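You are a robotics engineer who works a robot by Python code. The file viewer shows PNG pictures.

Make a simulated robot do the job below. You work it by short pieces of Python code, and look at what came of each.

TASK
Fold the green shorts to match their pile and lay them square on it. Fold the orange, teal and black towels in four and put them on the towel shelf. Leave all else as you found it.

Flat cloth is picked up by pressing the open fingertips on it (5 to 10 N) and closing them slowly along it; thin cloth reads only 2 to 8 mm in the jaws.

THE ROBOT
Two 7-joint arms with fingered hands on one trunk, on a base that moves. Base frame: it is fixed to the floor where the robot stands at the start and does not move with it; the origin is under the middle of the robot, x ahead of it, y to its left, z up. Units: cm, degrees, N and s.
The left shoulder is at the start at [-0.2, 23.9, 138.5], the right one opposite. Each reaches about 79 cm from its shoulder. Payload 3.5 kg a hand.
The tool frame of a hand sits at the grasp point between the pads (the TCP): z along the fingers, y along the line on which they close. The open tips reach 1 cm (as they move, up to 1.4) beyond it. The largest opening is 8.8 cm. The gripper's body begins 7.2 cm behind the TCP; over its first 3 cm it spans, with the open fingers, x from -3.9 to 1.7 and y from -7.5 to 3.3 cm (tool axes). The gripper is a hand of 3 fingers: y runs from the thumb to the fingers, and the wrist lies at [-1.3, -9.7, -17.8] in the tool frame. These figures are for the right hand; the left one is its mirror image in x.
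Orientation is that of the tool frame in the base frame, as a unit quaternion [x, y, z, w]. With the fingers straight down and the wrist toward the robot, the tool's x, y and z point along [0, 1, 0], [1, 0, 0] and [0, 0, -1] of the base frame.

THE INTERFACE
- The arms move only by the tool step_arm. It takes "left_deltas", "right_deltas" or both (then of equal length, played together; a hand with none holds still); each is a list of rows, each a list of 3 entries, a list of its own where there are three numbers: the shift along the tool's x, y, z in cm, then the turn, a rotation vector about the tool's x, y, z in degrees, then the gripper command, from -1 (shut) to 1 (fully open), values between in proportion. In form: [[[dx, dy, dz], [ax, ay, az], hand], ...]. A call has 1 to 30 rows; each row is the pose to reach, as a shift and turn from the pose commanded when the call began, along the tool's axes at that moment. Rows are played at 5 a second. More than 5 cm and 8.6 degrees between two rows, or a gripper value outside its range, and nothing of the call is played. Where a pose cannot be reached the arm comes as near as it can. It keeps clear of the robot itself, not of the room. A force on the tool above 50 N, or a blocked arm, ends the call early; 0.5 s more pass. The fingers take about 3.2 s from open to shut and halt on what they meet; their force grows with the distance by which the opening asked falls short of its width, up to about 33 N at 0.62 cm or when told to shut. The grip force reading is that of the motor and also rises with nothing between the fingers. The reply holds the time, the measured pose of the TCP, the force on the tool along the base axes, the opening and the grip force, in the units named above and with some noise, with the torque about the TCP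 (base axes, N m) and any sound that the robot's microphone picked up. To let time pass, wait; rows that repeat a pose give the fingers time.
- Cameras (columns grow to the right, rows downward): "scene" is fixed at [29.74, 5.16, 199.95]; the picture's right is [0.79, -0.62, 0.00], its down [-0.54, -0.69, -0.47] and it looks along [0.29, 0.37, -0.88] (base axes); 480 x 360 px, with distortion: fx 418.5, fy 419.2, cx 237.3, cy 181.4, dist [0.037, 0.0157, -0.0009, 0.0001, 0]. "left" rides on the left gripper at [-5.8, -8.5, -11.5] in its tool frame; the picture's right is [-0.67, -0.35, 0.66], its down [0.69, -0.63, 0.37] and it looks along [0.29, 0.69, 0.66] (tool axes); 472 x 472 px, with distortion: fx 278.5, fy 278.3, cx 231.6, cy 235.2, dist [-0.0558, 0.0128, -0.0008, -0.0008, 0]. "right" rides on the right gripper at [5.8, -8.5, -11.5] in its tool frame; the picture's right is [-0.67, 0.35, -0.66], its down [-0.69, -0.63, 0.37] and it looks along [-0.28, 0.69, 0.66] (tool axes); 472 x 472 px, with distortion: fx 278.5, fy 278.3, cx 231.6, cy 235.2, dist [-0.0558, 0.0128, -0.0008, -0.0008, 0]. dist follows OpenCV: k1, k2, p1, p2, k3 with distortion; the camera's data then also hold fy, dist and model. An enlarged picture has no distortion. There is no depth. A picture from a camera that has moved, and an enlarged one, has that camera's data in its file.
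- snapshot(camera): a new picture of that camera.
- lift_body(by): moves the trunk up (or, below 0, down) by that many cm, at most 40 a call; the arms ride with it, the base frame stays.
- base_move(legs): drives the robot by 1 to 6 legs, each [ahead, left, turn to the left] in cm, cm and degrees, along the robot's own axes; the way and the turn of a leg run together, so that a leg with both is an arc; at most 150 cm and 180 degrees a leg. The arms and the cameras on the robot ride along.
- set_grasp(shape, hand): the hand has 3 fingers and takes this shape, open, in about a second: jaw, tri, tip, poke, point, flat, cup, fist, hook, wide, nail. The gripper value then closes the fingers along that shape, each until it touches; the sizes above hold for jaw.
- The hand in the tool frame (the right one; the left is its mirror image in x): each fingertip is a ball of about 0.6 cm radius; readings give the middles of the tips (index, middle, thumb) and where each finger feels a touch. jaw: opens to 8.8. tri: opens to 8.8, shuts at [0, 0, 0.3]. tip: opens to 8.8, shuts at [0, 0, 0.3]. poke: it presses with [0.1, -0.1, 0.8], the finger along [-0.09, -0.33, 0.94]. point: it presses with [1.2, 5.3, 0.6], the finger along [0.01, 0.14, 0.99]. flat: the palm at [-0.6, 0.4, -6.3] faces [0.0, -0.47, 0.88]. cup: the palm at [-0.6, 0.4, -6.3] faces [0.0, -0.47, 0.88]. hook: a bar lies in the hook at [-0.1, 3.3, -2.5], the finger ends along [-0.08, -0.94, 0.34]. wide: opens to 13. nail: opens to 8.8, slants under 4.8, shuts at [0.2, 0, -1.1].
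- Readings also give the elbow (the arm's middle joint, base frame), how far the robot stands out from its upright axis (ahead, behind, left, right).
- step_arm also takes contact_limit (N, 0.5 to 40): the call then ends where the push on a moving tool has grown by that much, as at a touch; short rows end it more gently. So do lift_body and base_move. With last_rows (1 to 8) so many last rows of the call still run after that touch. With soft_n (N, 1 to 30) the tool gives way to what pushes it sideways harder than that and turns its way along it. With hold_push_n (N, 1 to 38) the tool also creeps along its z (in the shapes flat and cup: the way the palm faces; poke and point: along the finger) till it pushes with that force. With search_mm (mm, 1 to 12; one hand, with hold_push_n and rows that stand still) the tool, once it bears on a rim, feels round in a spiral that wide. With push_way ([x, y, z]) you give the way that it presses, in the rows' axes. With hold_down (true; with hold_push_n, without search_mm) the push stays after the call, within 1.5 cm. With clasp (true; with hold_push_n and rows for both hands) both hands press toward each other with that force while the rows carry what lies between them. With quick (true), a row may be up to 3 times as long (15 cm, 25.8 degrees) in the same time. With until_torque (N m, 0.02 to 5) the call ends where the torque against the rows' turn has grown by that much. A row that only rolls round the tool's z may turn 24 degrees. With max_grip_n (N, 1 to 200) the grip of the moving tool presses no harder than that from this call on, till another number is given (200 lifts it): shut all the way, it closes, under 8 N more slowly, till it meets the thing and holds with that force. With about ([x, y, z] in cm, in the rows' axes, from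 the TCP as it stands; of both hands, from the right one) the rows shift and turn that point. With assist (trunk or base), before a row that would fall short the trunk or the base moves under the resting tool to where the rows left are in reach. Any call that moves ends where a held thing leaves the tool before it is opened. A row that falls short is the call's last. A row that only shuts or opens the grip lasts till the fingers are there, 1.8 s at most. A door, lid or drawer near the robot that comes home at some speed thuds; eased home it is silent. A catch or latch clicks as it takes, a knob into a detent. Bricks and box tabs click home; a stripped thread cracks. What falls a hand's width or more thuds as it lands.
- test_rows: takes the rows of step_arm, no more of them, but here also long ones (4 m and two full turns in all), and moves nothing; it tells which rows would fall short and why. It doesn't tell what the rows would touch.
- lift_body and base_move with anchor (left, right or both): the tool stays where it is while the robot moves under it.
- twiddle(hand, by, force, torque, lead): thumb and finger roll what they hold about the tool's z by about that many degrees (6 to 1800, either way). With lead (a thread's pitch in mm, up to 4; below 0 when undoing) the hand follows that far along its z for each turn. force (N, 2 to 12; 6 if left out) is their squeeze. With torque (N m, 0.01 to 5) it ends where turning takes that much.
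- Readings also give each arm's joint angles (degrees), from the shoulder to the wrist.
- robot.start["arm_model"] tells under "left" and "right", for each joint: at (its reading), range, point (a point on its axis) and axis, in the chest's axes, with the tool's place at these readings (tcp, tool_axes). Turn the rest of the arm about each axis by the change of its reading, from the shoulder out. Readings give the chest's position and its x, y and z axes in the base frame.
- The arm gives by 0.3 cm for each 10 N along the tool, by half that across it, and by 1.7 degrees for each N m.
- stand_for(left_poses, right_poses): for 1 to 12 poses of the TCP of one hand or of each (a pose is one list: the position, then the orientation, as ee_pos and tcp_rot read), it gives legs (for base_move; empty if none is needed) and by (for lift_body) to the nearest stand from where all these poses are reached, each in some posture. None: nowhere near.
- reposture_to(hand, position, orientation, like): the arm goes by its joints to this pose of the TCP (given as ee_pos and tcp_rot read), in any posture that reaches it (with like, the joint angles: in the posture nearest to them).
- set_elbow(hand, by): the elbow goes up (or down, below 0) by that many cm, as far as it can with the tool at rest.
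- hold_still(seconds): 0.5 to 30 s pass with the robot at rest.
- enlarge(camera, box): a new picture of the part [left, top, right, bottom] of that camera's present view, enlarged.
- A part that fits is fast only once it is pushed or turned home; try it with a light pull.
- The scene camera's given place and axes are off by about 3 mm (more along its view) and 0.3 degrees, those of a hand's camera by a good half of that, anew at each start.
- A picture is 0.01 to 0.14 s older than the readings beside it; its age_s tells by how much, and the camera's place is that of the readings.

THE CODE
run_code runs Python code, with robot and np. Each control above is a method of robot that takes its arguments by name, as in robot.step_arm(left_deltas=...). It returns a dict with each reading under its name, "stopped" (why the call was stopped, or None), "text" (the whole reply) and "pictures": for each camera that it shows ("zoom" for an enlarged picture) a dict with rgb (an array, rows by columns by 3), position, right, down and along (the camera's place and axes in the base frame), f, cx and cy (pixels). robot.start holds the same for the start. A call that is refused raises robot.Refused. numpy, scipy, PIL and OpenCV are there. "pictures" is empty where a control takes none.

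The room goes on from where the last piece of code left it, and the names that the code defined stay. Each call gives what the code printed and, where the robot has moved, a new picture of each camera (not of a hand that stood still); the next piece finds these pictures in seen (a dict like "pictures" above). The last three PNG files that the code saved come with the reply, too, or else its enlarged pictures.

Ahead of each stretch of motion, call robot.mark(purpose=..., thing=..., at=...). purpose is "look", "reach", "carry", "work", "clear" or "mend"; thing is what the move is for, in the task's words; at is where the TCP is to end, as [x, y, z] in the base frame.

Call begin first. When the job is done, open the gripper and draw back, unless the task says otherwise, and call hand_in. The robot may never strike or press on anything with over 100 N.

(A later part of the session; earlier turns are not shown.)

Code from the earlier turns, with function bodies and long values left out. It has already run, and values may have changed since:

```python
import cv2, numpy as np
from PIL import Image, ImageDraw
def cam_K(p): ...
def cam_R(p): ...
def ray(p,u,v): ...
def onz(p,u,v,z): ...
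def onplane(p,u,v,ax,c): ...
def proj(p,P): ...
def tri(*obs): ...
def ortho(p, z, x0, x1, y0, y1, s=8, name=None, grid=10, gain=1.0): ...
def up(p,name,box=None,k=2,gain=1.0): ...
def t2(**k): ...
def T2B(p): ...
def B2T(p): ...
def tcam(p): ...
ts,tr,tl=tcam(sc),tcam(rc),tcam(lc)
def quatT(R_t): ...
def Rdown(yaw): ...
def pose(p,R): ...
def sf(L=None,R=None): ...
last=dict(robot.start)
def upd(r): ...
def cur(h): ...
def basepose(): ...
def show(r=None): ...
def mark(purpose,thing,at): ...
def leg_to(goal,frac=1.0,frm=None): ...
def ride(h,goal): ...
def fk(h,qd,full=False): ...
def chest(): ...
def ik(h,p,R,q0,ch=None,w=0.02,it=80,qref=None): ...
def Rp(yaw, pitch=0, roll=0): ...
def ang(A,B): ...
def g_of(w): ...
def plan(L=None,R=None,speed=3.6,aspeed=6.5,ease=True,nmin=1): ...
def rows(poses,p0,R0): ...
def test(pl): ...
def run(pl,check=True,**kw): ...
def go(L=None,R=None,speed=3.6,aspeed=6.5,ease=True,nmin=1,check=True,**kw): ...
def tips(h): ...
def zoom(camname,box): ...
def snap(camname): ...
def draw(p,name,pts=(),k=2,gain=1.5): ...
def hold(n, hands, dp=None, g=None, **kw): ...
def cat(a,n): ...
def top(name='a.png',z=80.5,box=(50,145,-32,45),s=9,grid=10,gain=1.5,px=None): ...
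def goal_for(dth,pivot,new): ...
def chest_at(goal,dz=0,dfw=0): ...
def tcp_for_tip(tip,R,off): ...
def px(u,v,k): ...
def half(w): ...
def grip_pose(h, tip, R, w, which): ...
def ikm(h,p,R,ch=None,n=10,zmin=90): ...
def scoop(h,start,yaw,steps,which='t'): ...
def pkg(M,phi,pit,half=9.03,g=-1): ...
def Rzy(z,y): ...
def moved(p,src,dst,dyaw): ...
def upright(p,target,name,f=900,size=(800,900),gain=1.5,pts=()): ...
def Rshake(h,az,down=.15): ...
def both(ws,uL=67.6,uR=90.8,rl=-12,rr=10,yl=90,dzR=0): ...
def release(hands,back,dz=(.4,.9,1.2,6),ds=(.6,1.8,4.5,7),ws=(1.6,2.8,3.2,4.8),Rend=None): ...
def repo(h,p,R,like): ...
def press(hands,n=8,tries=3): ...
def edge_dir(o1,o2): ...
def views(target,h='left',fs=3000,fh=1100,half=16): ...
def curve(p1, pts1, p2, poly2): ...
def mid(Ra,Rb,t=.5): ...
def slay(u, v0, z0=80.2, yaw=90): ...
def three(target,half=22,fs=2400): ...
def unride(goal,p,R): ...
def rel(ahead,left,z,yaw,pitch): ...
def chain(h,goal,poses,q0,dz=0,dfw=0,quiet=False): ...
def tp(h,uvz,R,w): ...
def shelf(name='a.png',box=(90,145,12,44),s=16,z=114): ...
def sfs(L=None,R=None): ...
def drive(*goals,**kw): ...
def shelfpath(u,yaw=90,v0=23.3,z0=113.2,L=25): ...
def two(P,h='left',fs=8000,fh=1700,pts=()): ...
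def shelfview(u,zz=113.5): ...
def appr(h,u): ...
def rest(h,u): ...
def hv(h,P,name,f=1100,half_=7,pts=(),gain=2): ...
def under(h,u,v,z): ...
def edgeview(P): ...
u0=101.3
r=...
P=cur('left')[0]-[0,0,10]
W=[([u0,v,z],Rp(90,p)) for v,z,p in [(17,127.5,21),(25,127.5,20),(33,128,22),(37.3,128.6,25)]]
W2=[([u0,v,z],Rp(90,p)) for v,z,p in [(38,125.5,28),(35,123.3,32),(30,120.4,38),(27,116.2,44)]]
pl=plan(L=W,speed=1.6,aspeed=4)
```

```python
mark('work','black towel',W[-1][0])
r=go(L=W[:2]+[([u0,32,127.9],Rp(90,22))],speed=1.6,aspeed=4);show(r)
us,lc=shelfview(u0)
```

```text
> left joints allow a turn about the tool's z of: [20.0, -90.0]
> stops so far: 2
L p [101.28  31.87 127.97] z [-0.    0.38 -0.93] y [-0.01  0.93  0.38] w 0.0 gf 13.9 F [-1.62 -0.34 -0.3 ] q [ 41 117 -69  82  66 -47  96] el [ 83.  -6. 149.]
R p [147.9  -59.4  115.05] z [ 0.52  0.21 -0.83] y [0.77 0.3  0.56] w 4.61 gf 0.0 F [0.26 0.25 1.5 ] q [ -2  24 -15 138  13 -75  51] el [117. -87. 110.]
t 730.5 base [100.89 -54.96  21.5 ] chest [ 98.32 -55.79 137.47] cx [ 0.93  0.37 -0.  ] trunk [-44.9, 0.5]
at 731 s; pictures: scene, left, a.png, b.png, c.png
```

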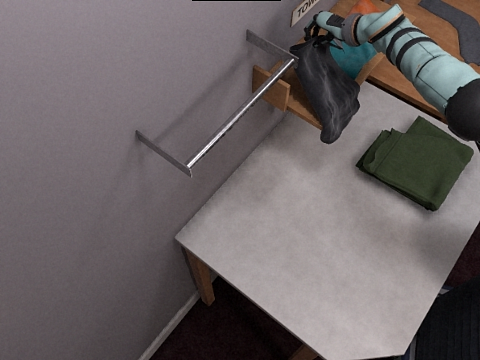

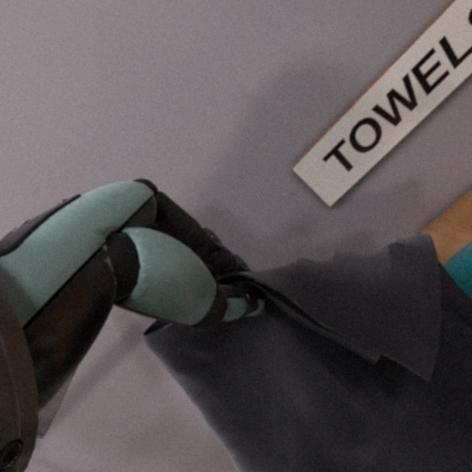

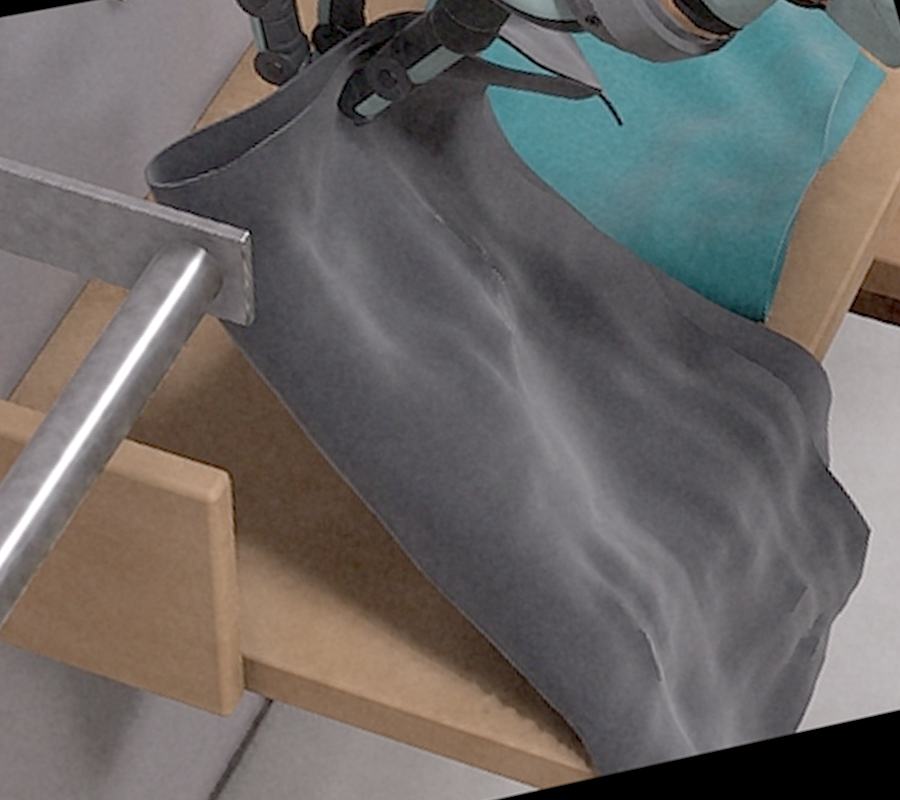

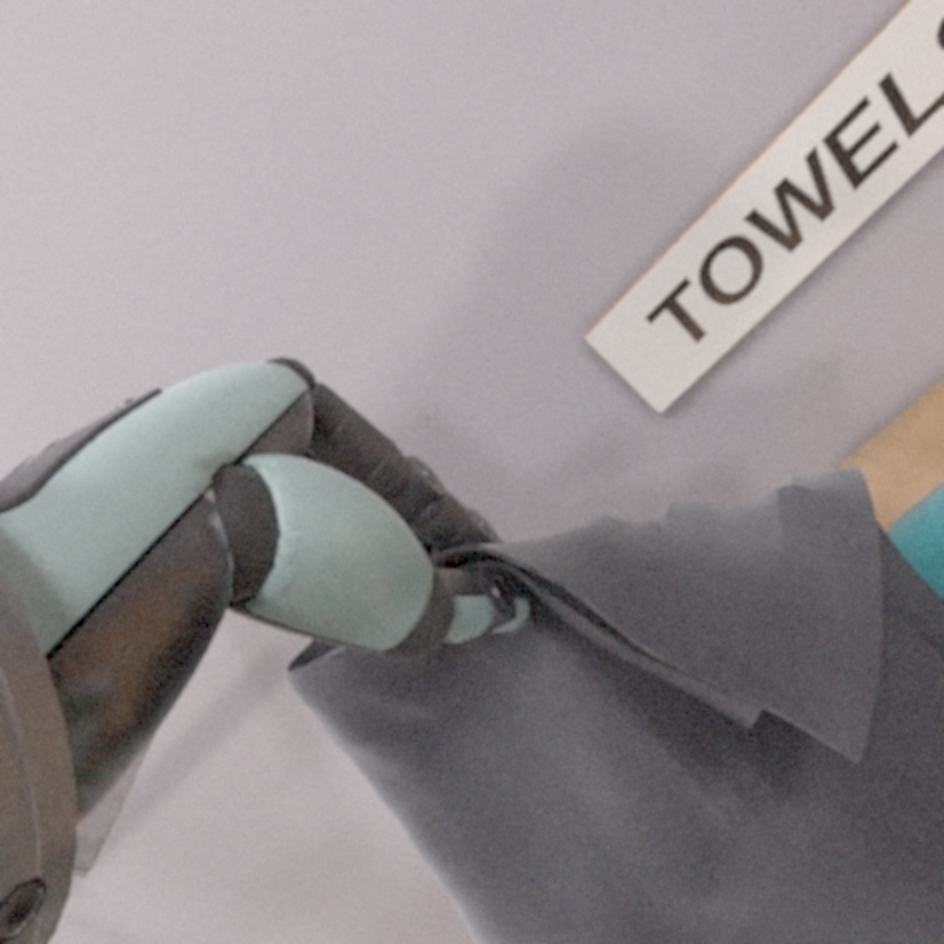

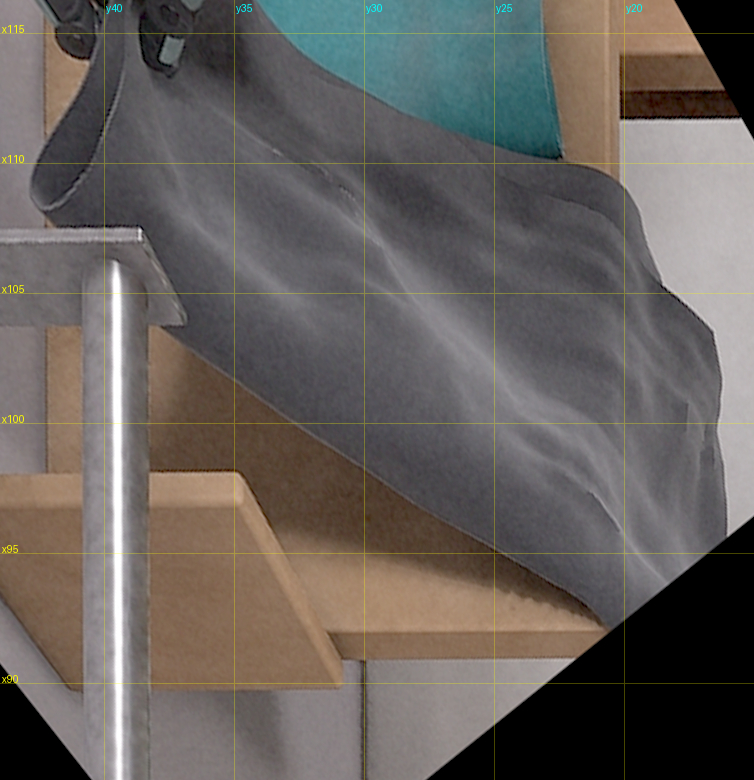

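```python
u0=101.6
r=go(L=[([u0,34.5,128.2],Rp(90,23)),([u0,37.3,128.6],Rp(90,25))],speed=1.0,aspeed=4);show(r)
us,lc=shelfview(u0-1)
uv=proj(ts,[[101,23,113.5]])[0];z=zoom('scene',[uv[0]-45,uv[1]-45,uv[0]+45,uv[1]+45]);ortho(z,113.5,86,116,12,36,s=28,name='c.png',grid=5,gain=1.9);
```

```text
> left joints allow a turn about the tool's z of: [10.0, -60.0]
> stops so far: 2
L p [101.62  37.31 128.53] z [ 0.01  0.42 -0.91] y [-0.    0.91  0.42] w 0.0 gf 13.9 F [-1.47  0.75  0.7 ] q [ 42 107 -67  63  68 -42  83] el [ 86.  -4. 146.]
R p [147.92 -59.4  115.05] z [ 0.52  0.21 -0.83] y [0.77 0.3  0.56] w 4.61 gf 0.1 F [0.36 0.22 1.5 ] q [ -2  24 -15 138  13 -75  51] el [117. -87. 110.]
t 732.2 base [100.89 -54.96  21.5 ] chest [ 98.34 -55.76 137.47] cx [ 0.93  0.37 -0.  ] trunk [-44.9, 0.5]
at 733 s; pictures: scene, left, a.png, b.png, c.png
```

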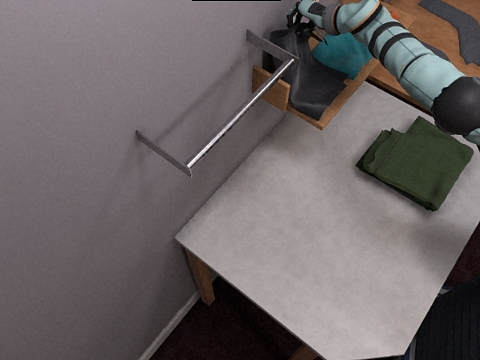

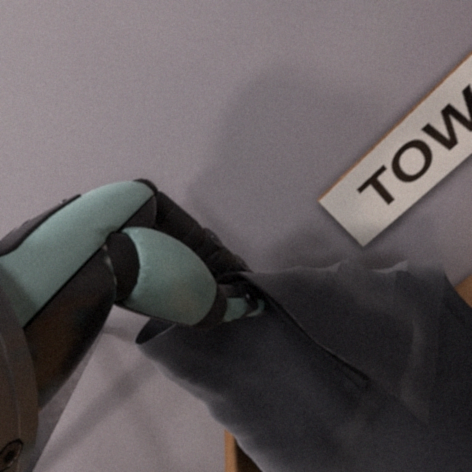

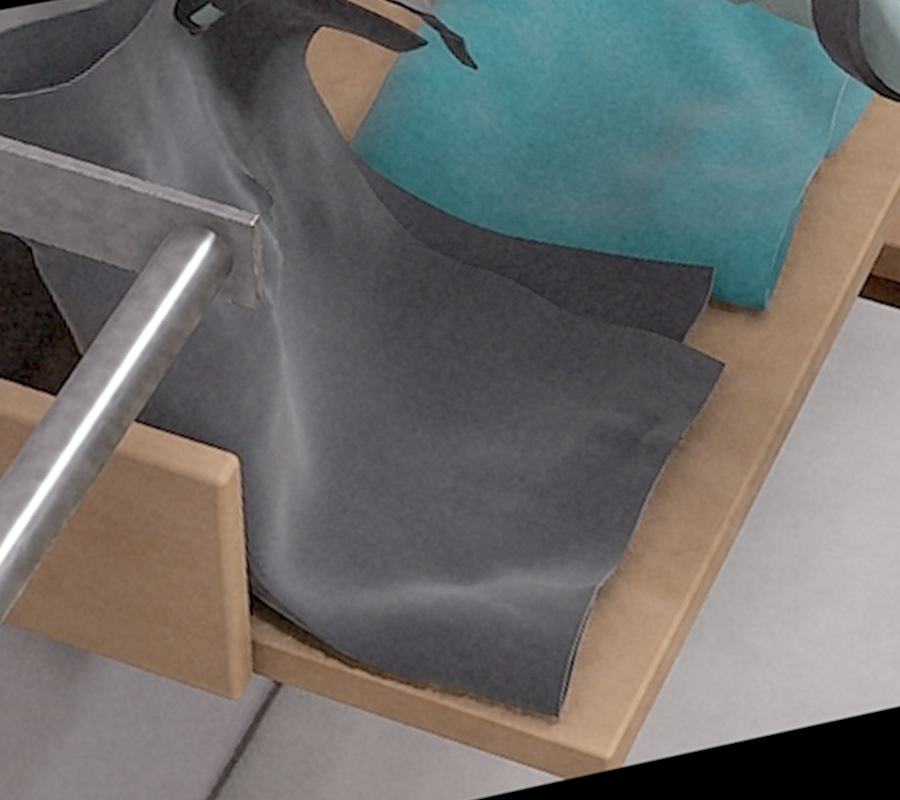

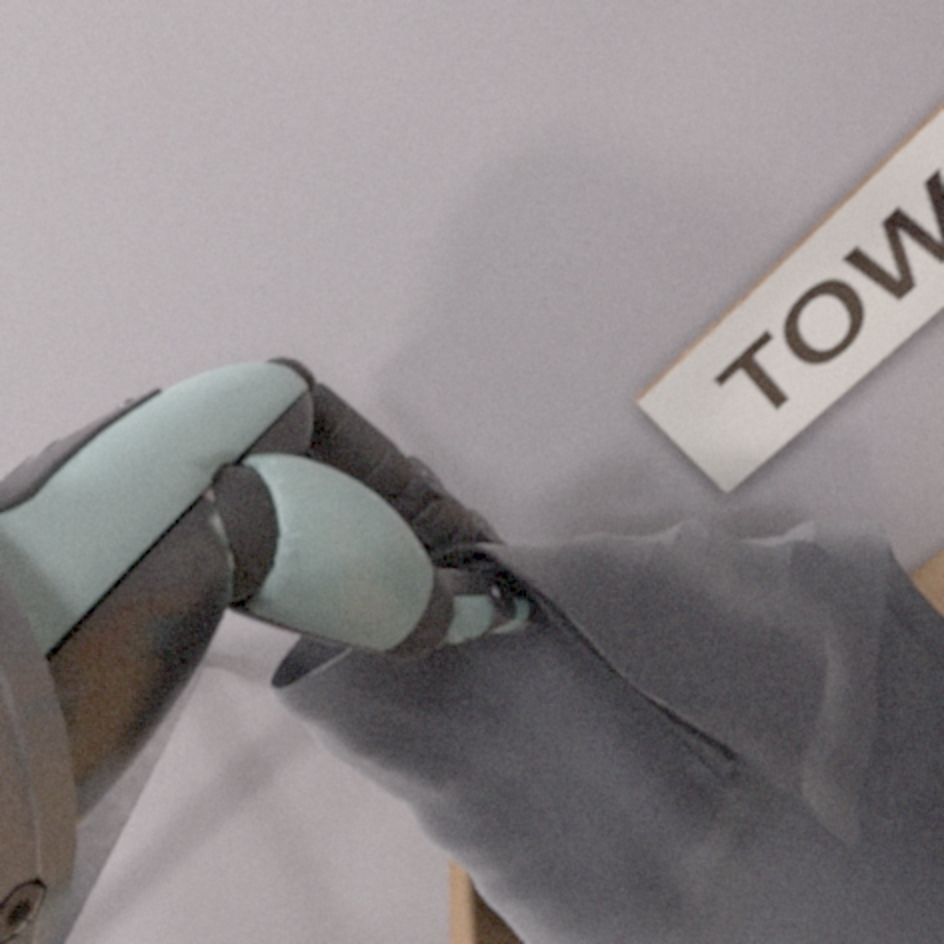

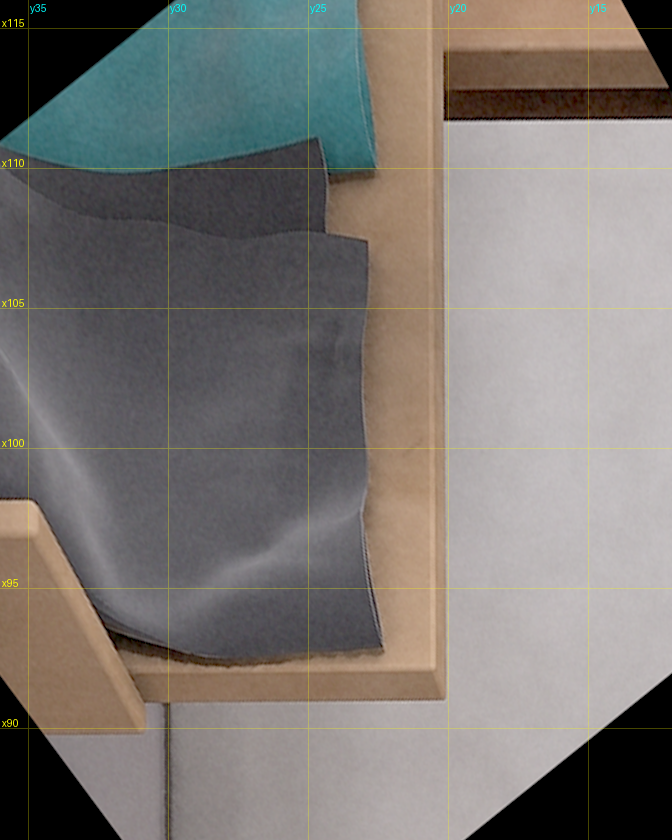

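```python
W2=[([u0,v,z],Rp(90,p)) for v,z,p in [(38,125.5,28),(35,123.5,32),(29.5,121.0,39)]]
mark('work','black towel',[u0,26,116.4])
r=go(L=W2,speed=1.3,aspeed=4);show(r)
us,lc=shelfview(u0)
```

```text
> left joints allow a turn about the tool's z of: [50.0, -40.0]
> stops so far: 2
L p [101.5   29.46 121.08] z [ 0.    0.63 -0.78] y [0.01 0.78 0.63] w 0.0 gf 14.4 F [-1.46  1.68  0.5 ] q [ 28 113 -72  95  26 -62 149] el [ 84.  -5. 147.]
R p [147.91 -59.42 115.05] z [ 0.52  0.21 -0.83] y [0.77 0.3  0.56] w 4.61 gf 0.1 F [0.24 0.15 1.5 ] q [ -2  24 -15 138  13 -75  51] el [117. -87. 110.]
t 735.8 base [100.89 -54.96  21.5 ] chest [ 98.32 -55.82 137.47] cx [ 0.93  0.37 -0.  ] trunk [-44.9, 0.5]
at 736 s; pictures: scene, left, a.png, b.png, c.png
```

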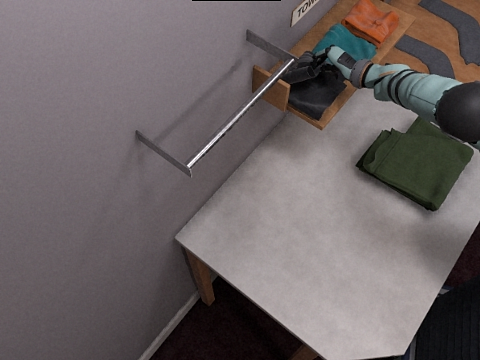

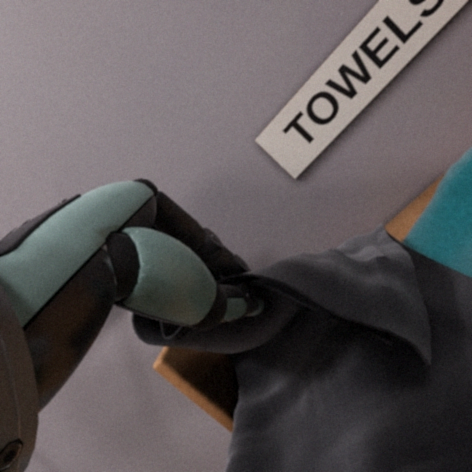

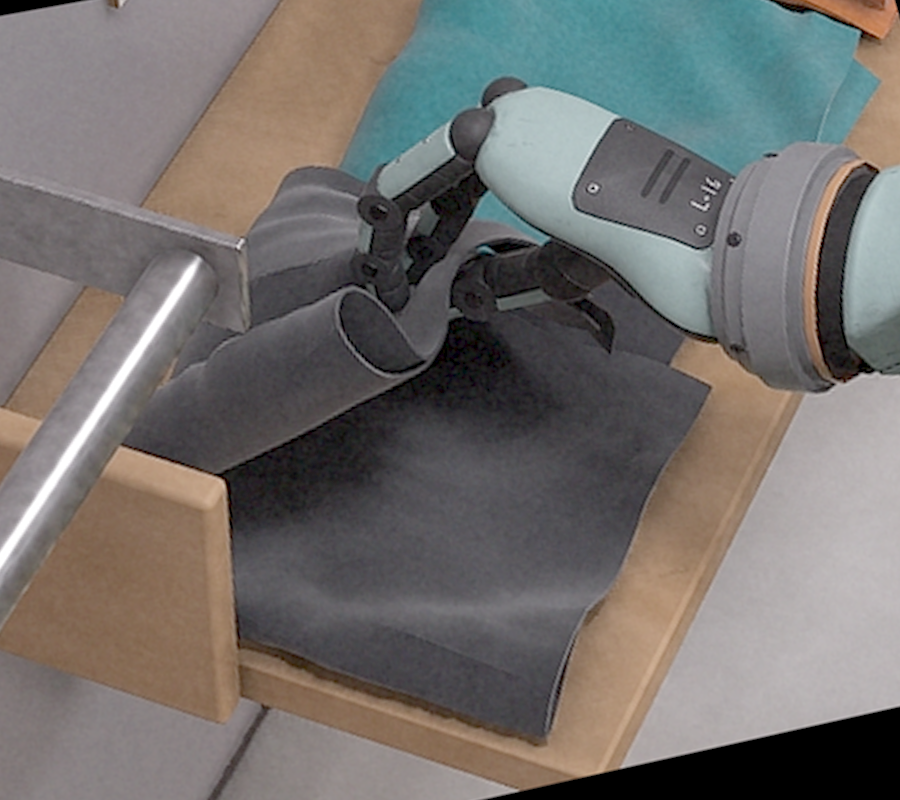

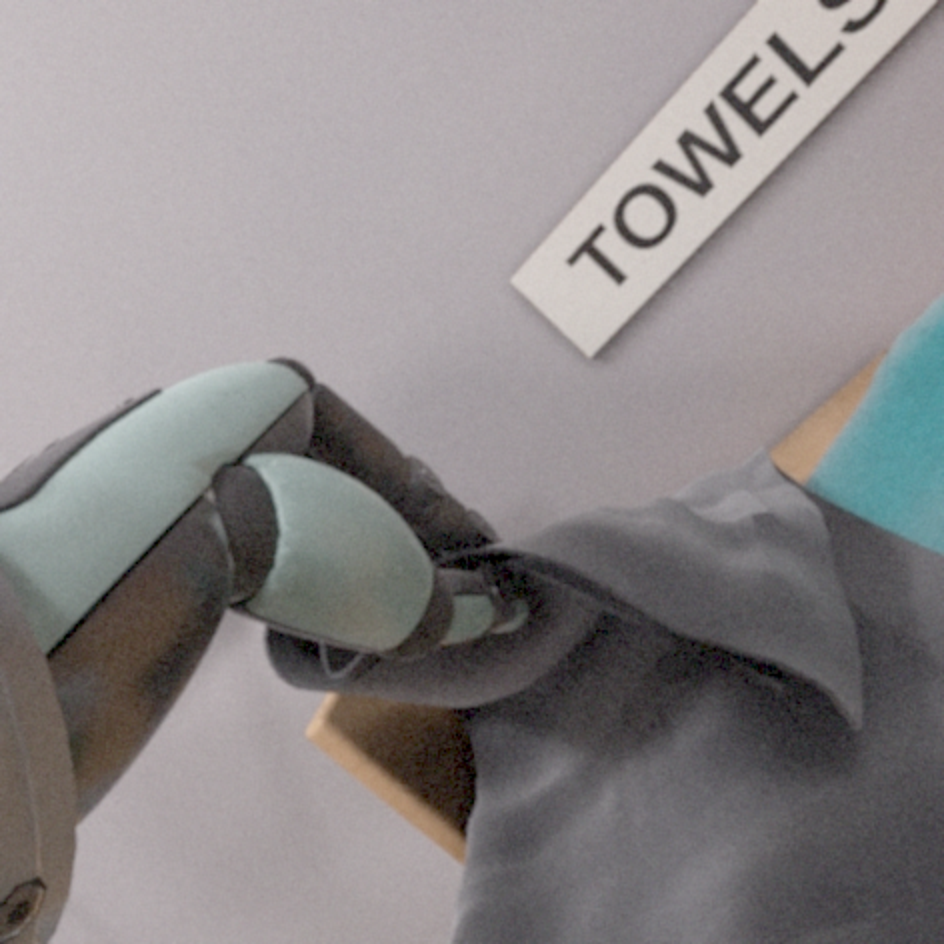

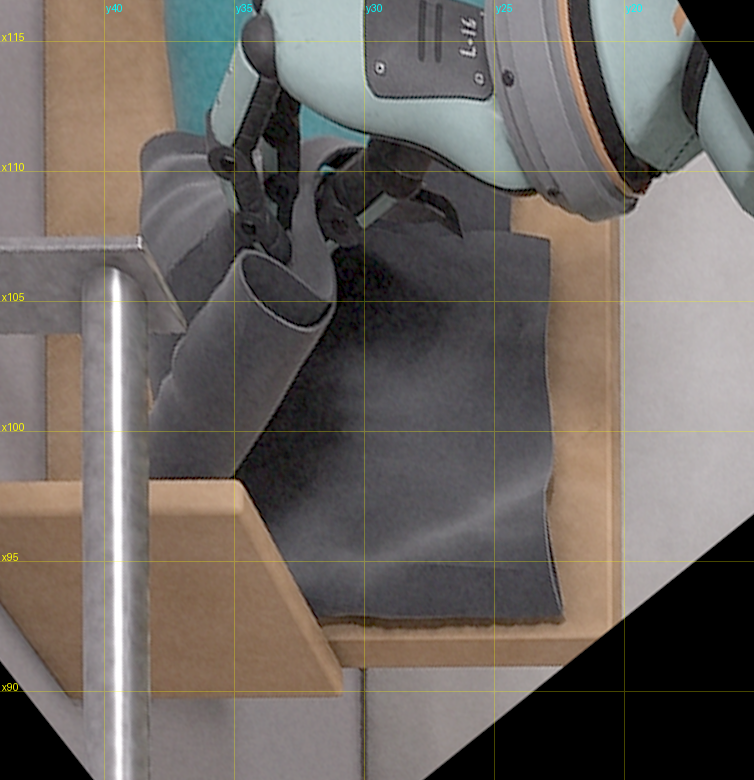

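```python
print(tri((us,612,352),(lc,*px(858,730,2))))
print(tri((us,345,315),(lc,*px(275,660,2))),tri((us,380,375),(lc,*px(300,688,2))))
print(tri((us,300,168),(lc,*px(770,460,2))))
```

```text
(array([106.05,  25.51, 114.9 ]), [0.23, 0.23])
(array([ 95.52,  29.24, 124.26]), [0.72, 0.72]) (array([ 95.6 ,  28.4 , 122.89]), [0.22, 0.22])
(array([109.66,  37.61, 114.8 ]), [0.19, 0.19])
at 736 s; pictures: none, as the robot has not moved
```

```python
W3=[([104.2,27.9,121.7],Rp(90,41)),([103.6,26.9,119.6],Rp(90,43)),([101.9,26.1,116.8],Rp(90,45))]
pl=plan(L=W3,speed=.9,aspeed=4);print(len(pl['left']),test(pl))
r=run(pl);show(r)
us,lc=shelfview(u0)
```

```text
11 every row is in reach
> left joints allow a turn about the tool's z of: [80.0, -10.0]
> stops so far: 2
L p [101.92  26.14 116.77] z [-0.    0.71 -0.71] y [-0.    0.71  0.71] w 0.0 gf 13.3 F [-2.12  0.6  -0.4 ] q [ 24 107 -73 101  22 -81 165] el [ 85.  -4. 144.]
R p [147.91 -59.43 115.05] z [ 0.52  0.21 -0.83] y [0.77 0.3  0.56] w 4.61 gf 0.0 F [0.36 0.22 1.3 ] q [ -2  24 -15 138  13 -75  51] el [117. -87. 110.]
t 738.5 base [100.89 -54.96  21.5 ] chest [ 98.33 -55.82 137.47] cx [ 0.93  0.37 -0.  ] trunk [-44.9, 0.5]
at 739 s; pictures: scene, left, a.png, b.png, c.png
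```

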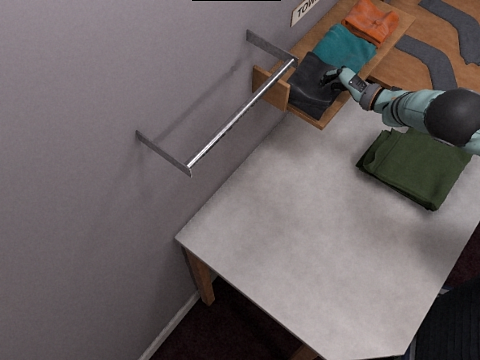

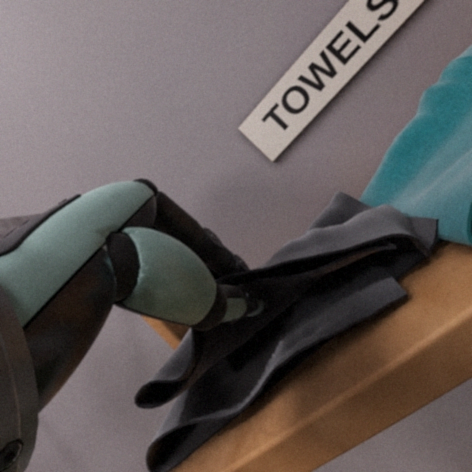

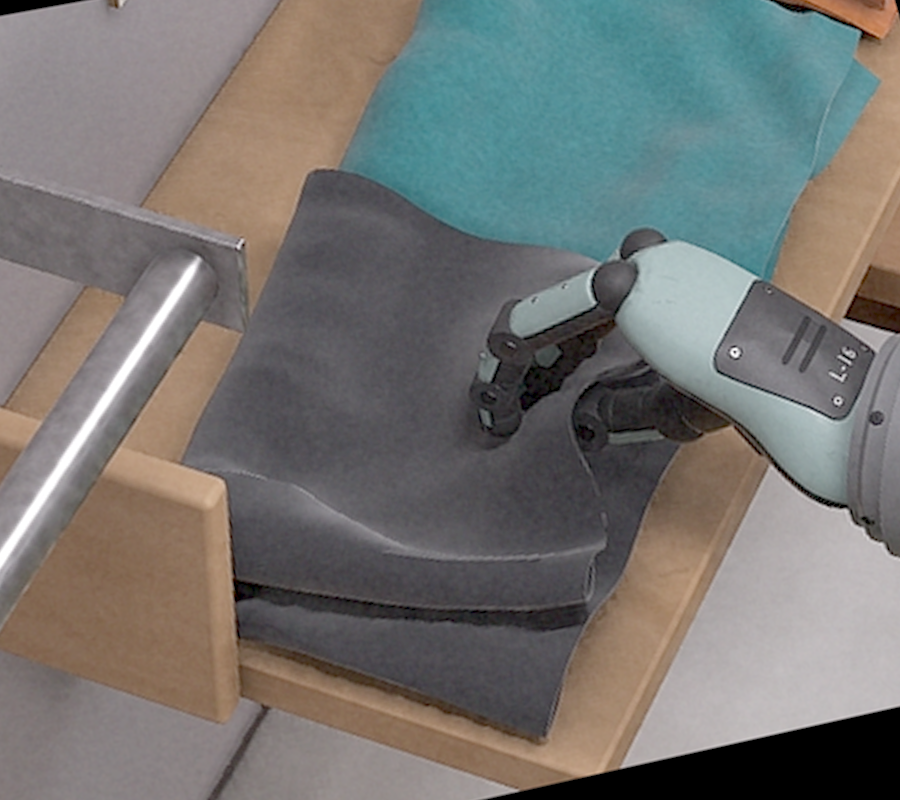

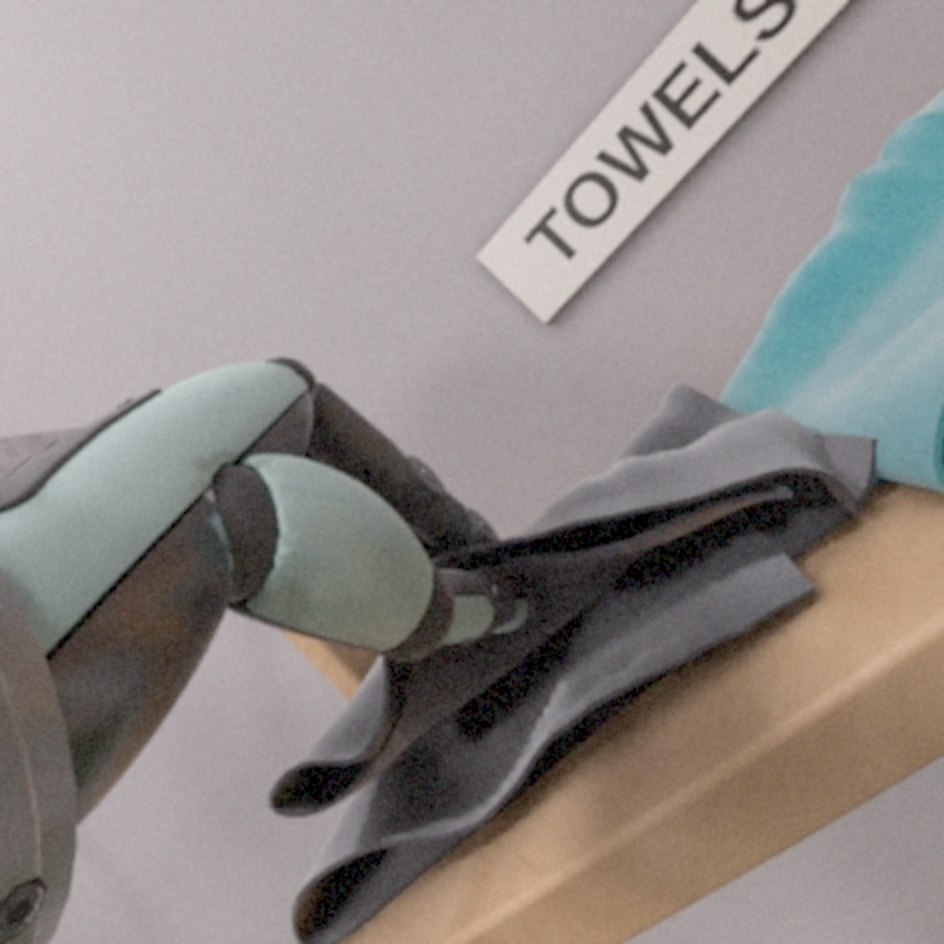

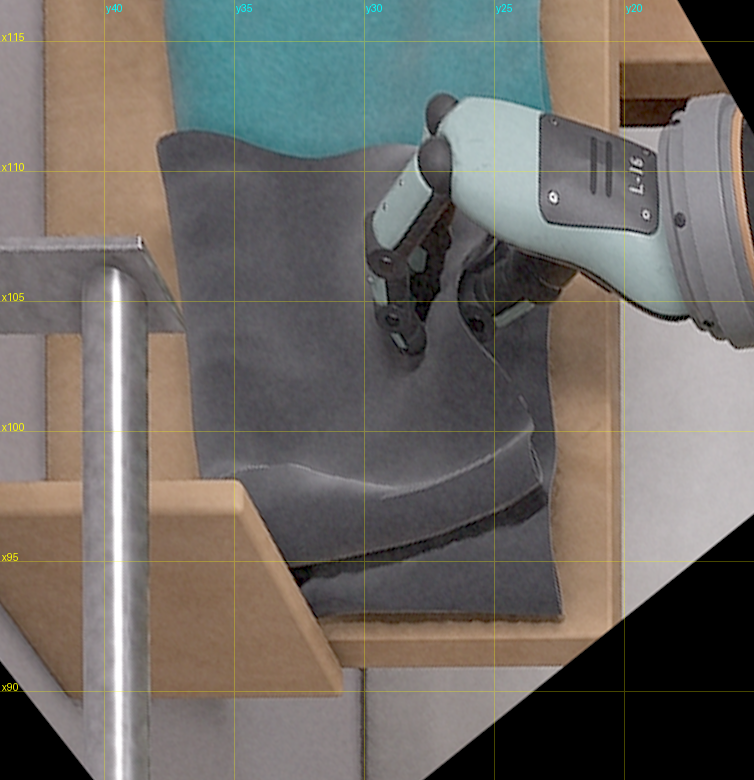

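```python
print('top left',tri((us,588,605),(lc,*px(274,806,2))),'low left',tri((us,545,738),(lc,*px(300,940,2))))
print('top right',[onz(lc,*px(858,512,2),z).round(1) for z in (113.8,114.3,114.8)],'inner low right',onz(lc,*px(815,592,2),113.7).round(1))
p,R=cur('left')
pl=release(['left'],[0,-1,0],dz=(.0,.4,.8,4),ds=(.7,2.0,5.5,10.5),ws=(1.6,2.8,3.2,4.2));print(test(pl))
```

```text
top left (array([ 95.28,  22.1 , 116.79]), [0.04, 0.04]) low left (array([ 92.63,  22.16, 113.76]), [0.16, 0.16])
top right [array([109.2,  22.3, 113.8]), array([109. ,  21.3, 114.3]), array([108.9,  20.2, 114.8])] inner low right [107.7  21.3 113.7]
every row is in reach
at 739 s; pictures: scene
```

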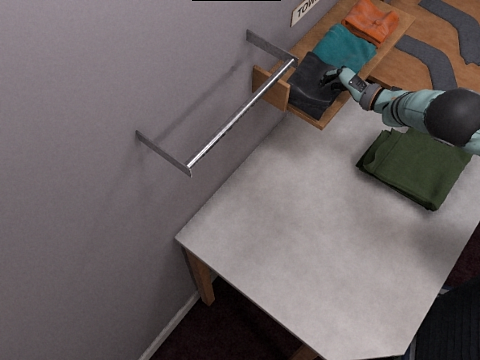

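```python
p,R=cur('left');p1=p+[-1.0,.1,-.3]
seq=[(p+(p1-p)*.5,R,-1),(p1,R,-1)]
k=[(p1+np.array([0,-s,z]),R,g_of(w)) for s,z,w in zip((.7,2.0,5.5,10.5),(.3,.7,1.1,4),(1.6,2.8,3.2,4.2))]
seq+=[(p1+(k[0][0]-p1)*.5,R,g_of(.8)),k[0],((k[0][0]+k[1][0])/2,R,(k[0][2]+k[1][2])/2),k[1],((k[1][0]+k[2][0])/2,R,k[2][2]),k[2],((k[2][0]+k[3][0])/2,R,k[3][2]),k[3]]
pl={'left':seq};print(test(pl))
mark('clear','black towel',k[3][0])
r=run(pl);show(r)
us,lc=shelfview(u0)
```

```text
every row is in reach
> left joints allow a turn about the tool's z of: [90.0, 0.0]
> stops so far: 2
L p [101.    15.72 120.45] z [ 0.    0.71 -0.71] y [-0.    0.71  0.71] w 4.06 gf 0.0 F [-1.23  1.32 -0.1 ] q [  48  118  -98  128   30 -102  172] el [ 82.  -6. 149.]
R p [147.88 -59.45 115.04] z [ 0.52  0.21 -0.83] y [0.77 0.3  0.56] w 4.61 gf 0.0 F [0.73 0.03 0.2 ] q [ -2  24 -15 138  13 -75  51] el [117. -87. 110.]
t 741.7 base [100.89 -54.96  21.5 ] chest [ 98.31 -55.88 137.49] cx [ 0.93  0.37 -0.  ] trunk [-44.9, 0.5]
at 742 s; pictures: scene, left, a.png, b.png, c.png
```

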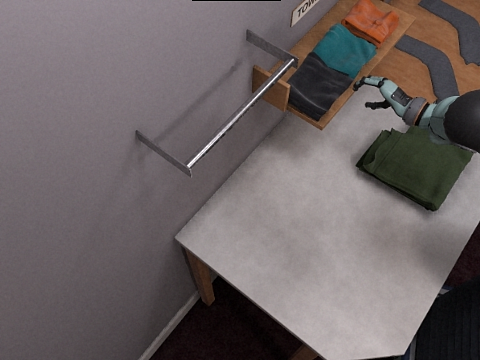

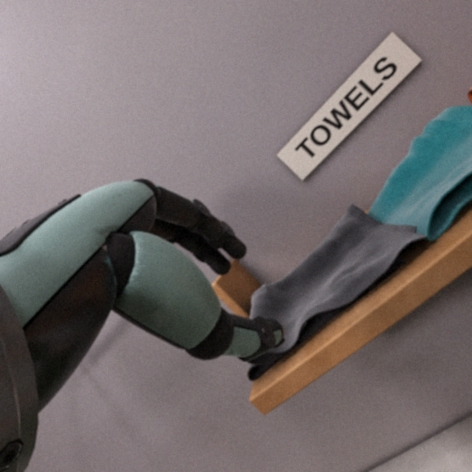

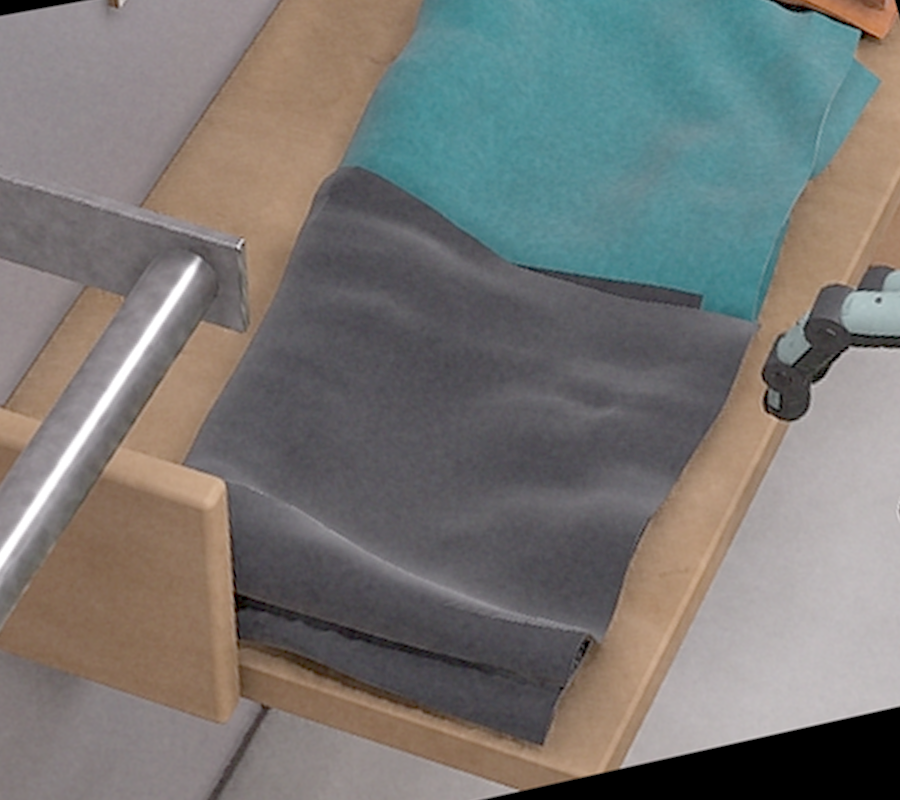

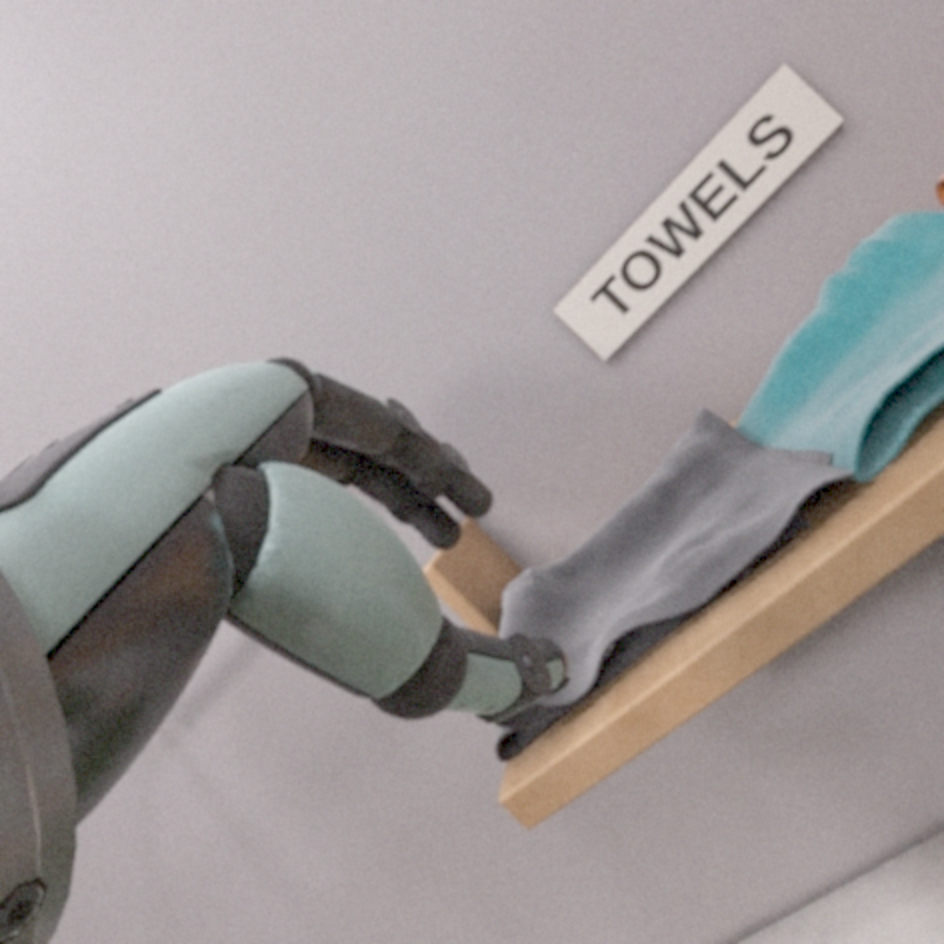

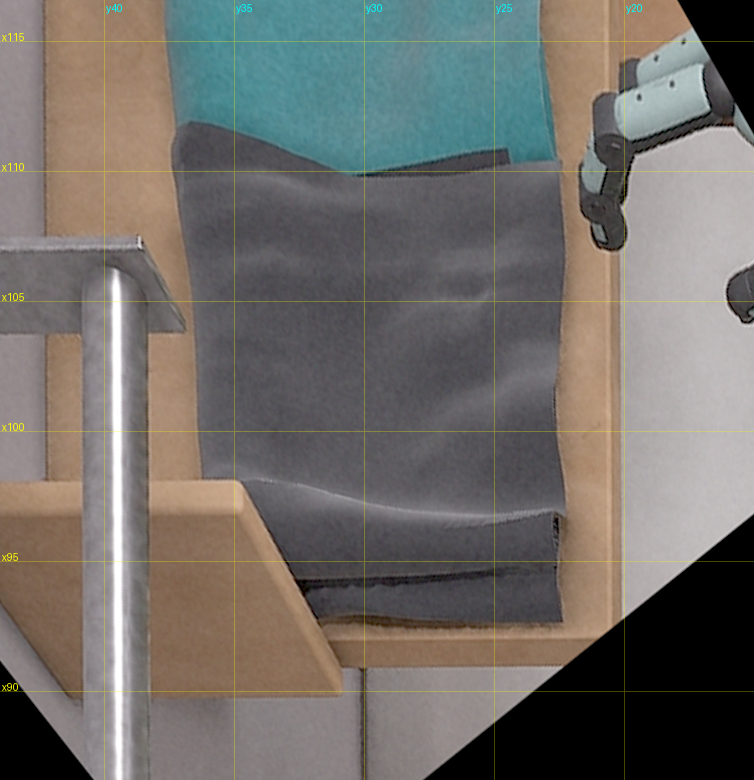

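```python
cands=[[([103,5,123],Rp(75,42),g_of(6)),([108,-8,122],Rp(50,40),g_of(7))],[([101,5,124],Rp(80,38),g_of(6)),([103,-2,124],Rp(65,36),g_of(7))]]
for W in cands:
    pl=plan(L=W,speed=3,aspeed=5);t=test(pl);print(t)
    chain('left',basepose(),[a[:2] for a in W],last['left_joint angles'])
```

```text
left hand would fall short: row 4, 5, 6, 7, 8, 9, 10 (row 4: joint 4 at its end (1 is at the shoulder); short by 2.9 cm and 4.0 degrees; the last pose is in reach with the trunk moved by -30.0 cm; with assist the robot looks for a place from which the rows are in reach)
   [103   5 123] [  47.  130. -100.  142.   16. -100.  169.] 6.4 9.1 el [ 79. -10. 152.]
   [108  -8 122] [  35.  145. -101.  142.  -17.  -90.  165.] 23.0 32.4 el [ 78. -16. 158.]
left hand would fall short: row 4, 5, 6, 7, 8 (row 4: joint 2, 4 at its end (1 is at the shoulder); short by 2.6 cm and 3.0 degrees; the last pose is in reach with the trunk moved by -25.0 cm; with assist the robot looks for a place from which the rows are in reach)
   [101   5 124] [ 48. 137. -97. 142.  23. -94. 165.] 8.2 11.2 el [ 77. -13. 154.]
   [103  -2 124] [ 37. 145. -95. 142.   1. -83. 166.] 16.2 20.7 el [ 78. -16. 158.]
at 742 s; pictures: scene
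```

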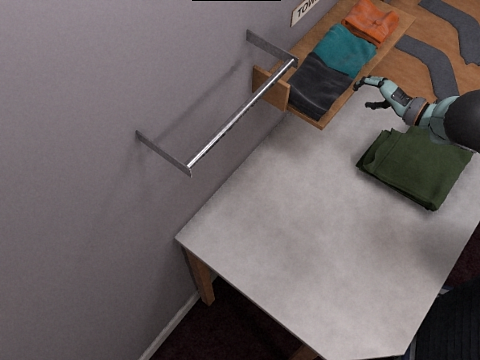

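```python
goal=[83,-61.5,21.5]
mark('clear','black towel',ride('left',goal))
r=drive(goal)
shelf('a.png',box=(88,145,14,44),s=17,z=114.3)
p=top('b.png',86,box=(98,147,-26,22),s=17,grid=5,gain=1.8)
uv=proj(ts,[[122,-2,84]])[0];z=zoom('scene',[uv[0]-68,uv[1]-60,min(480,uv[0]+68),uv[1]+60]);draw(z,'c.png',k=1.5,gain=1.8)
```

```text
L p [ 83.15   9.01 120.5 ] z [ 0.01  0.71 -0.71] y [0.   0.71 0.71] w 4.06 gf 0.1 F [-1.37  0.73 -0.3 ] q [  48  118  -98  128   29 -102  172] el [ 64. -13. 149.]
R p [129.39 -66.57 115.14] z [ 0.53  0.2  -0.83] y [0.77 0.3  0.56] w 4.61 gf 0.1 F [1.17 1.06 1.2 ] q [ -2  24 -15 138  13 -75  51] el [ 98. -94. 110.]
t 743.9 base [ 82.73 -61.52  21.4 ] chest [ 79.81 -62.58 137.48] cx [0.93 0.36 0.  ] trunk [-44.9, 0.5]
> stops so far: 2
at 744 s; pictures: scene, right, left, a.png, b.png, c.png
```

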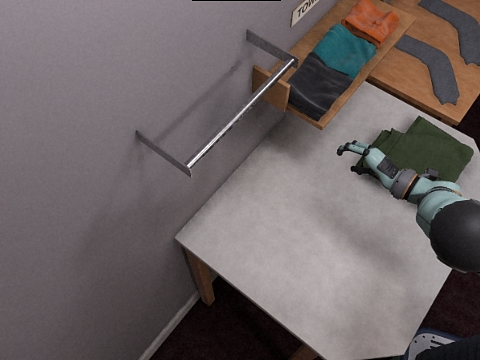

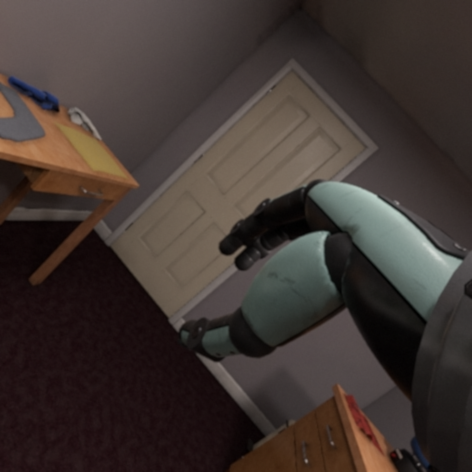

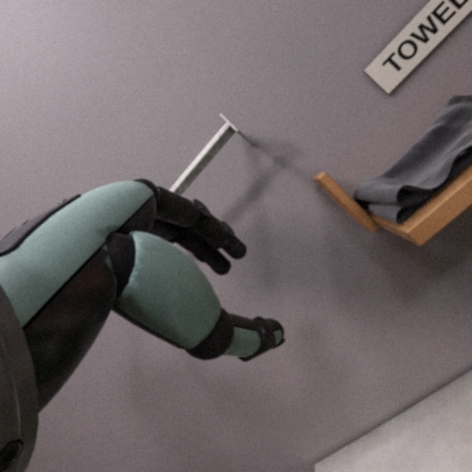

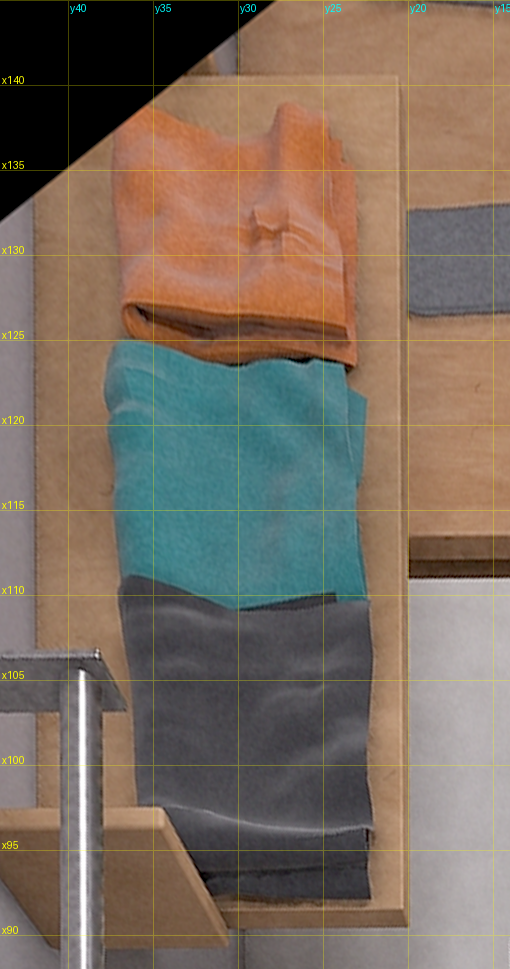

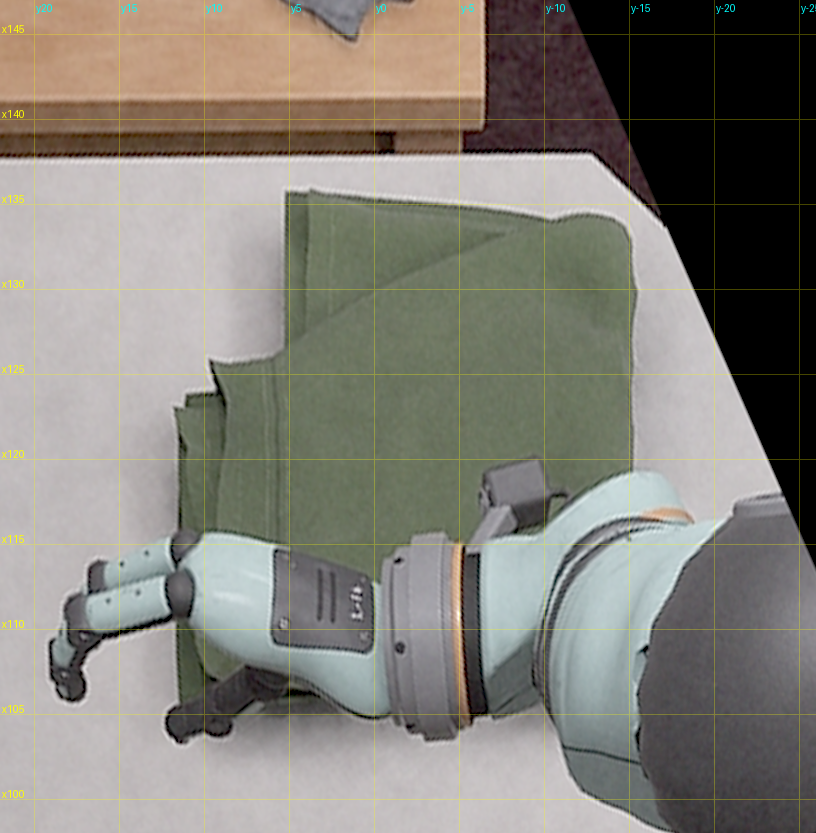

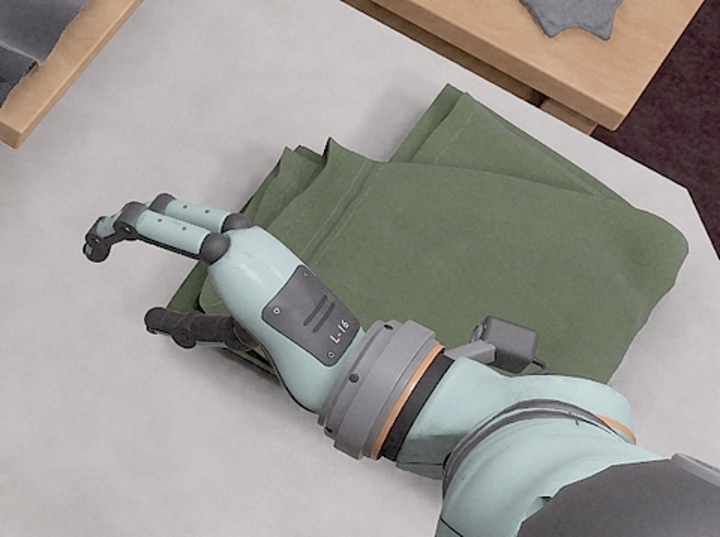

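```python
a=robot.start['pictures']['scene']['rgb'];b=snap('scene')['rgb']
I=Image.fromarray(np.vstack([a,b])).resize((960,1440),Image.BICUBIC);I.save('a.png')
```

```text
at 744 s; pictures: a.png
```

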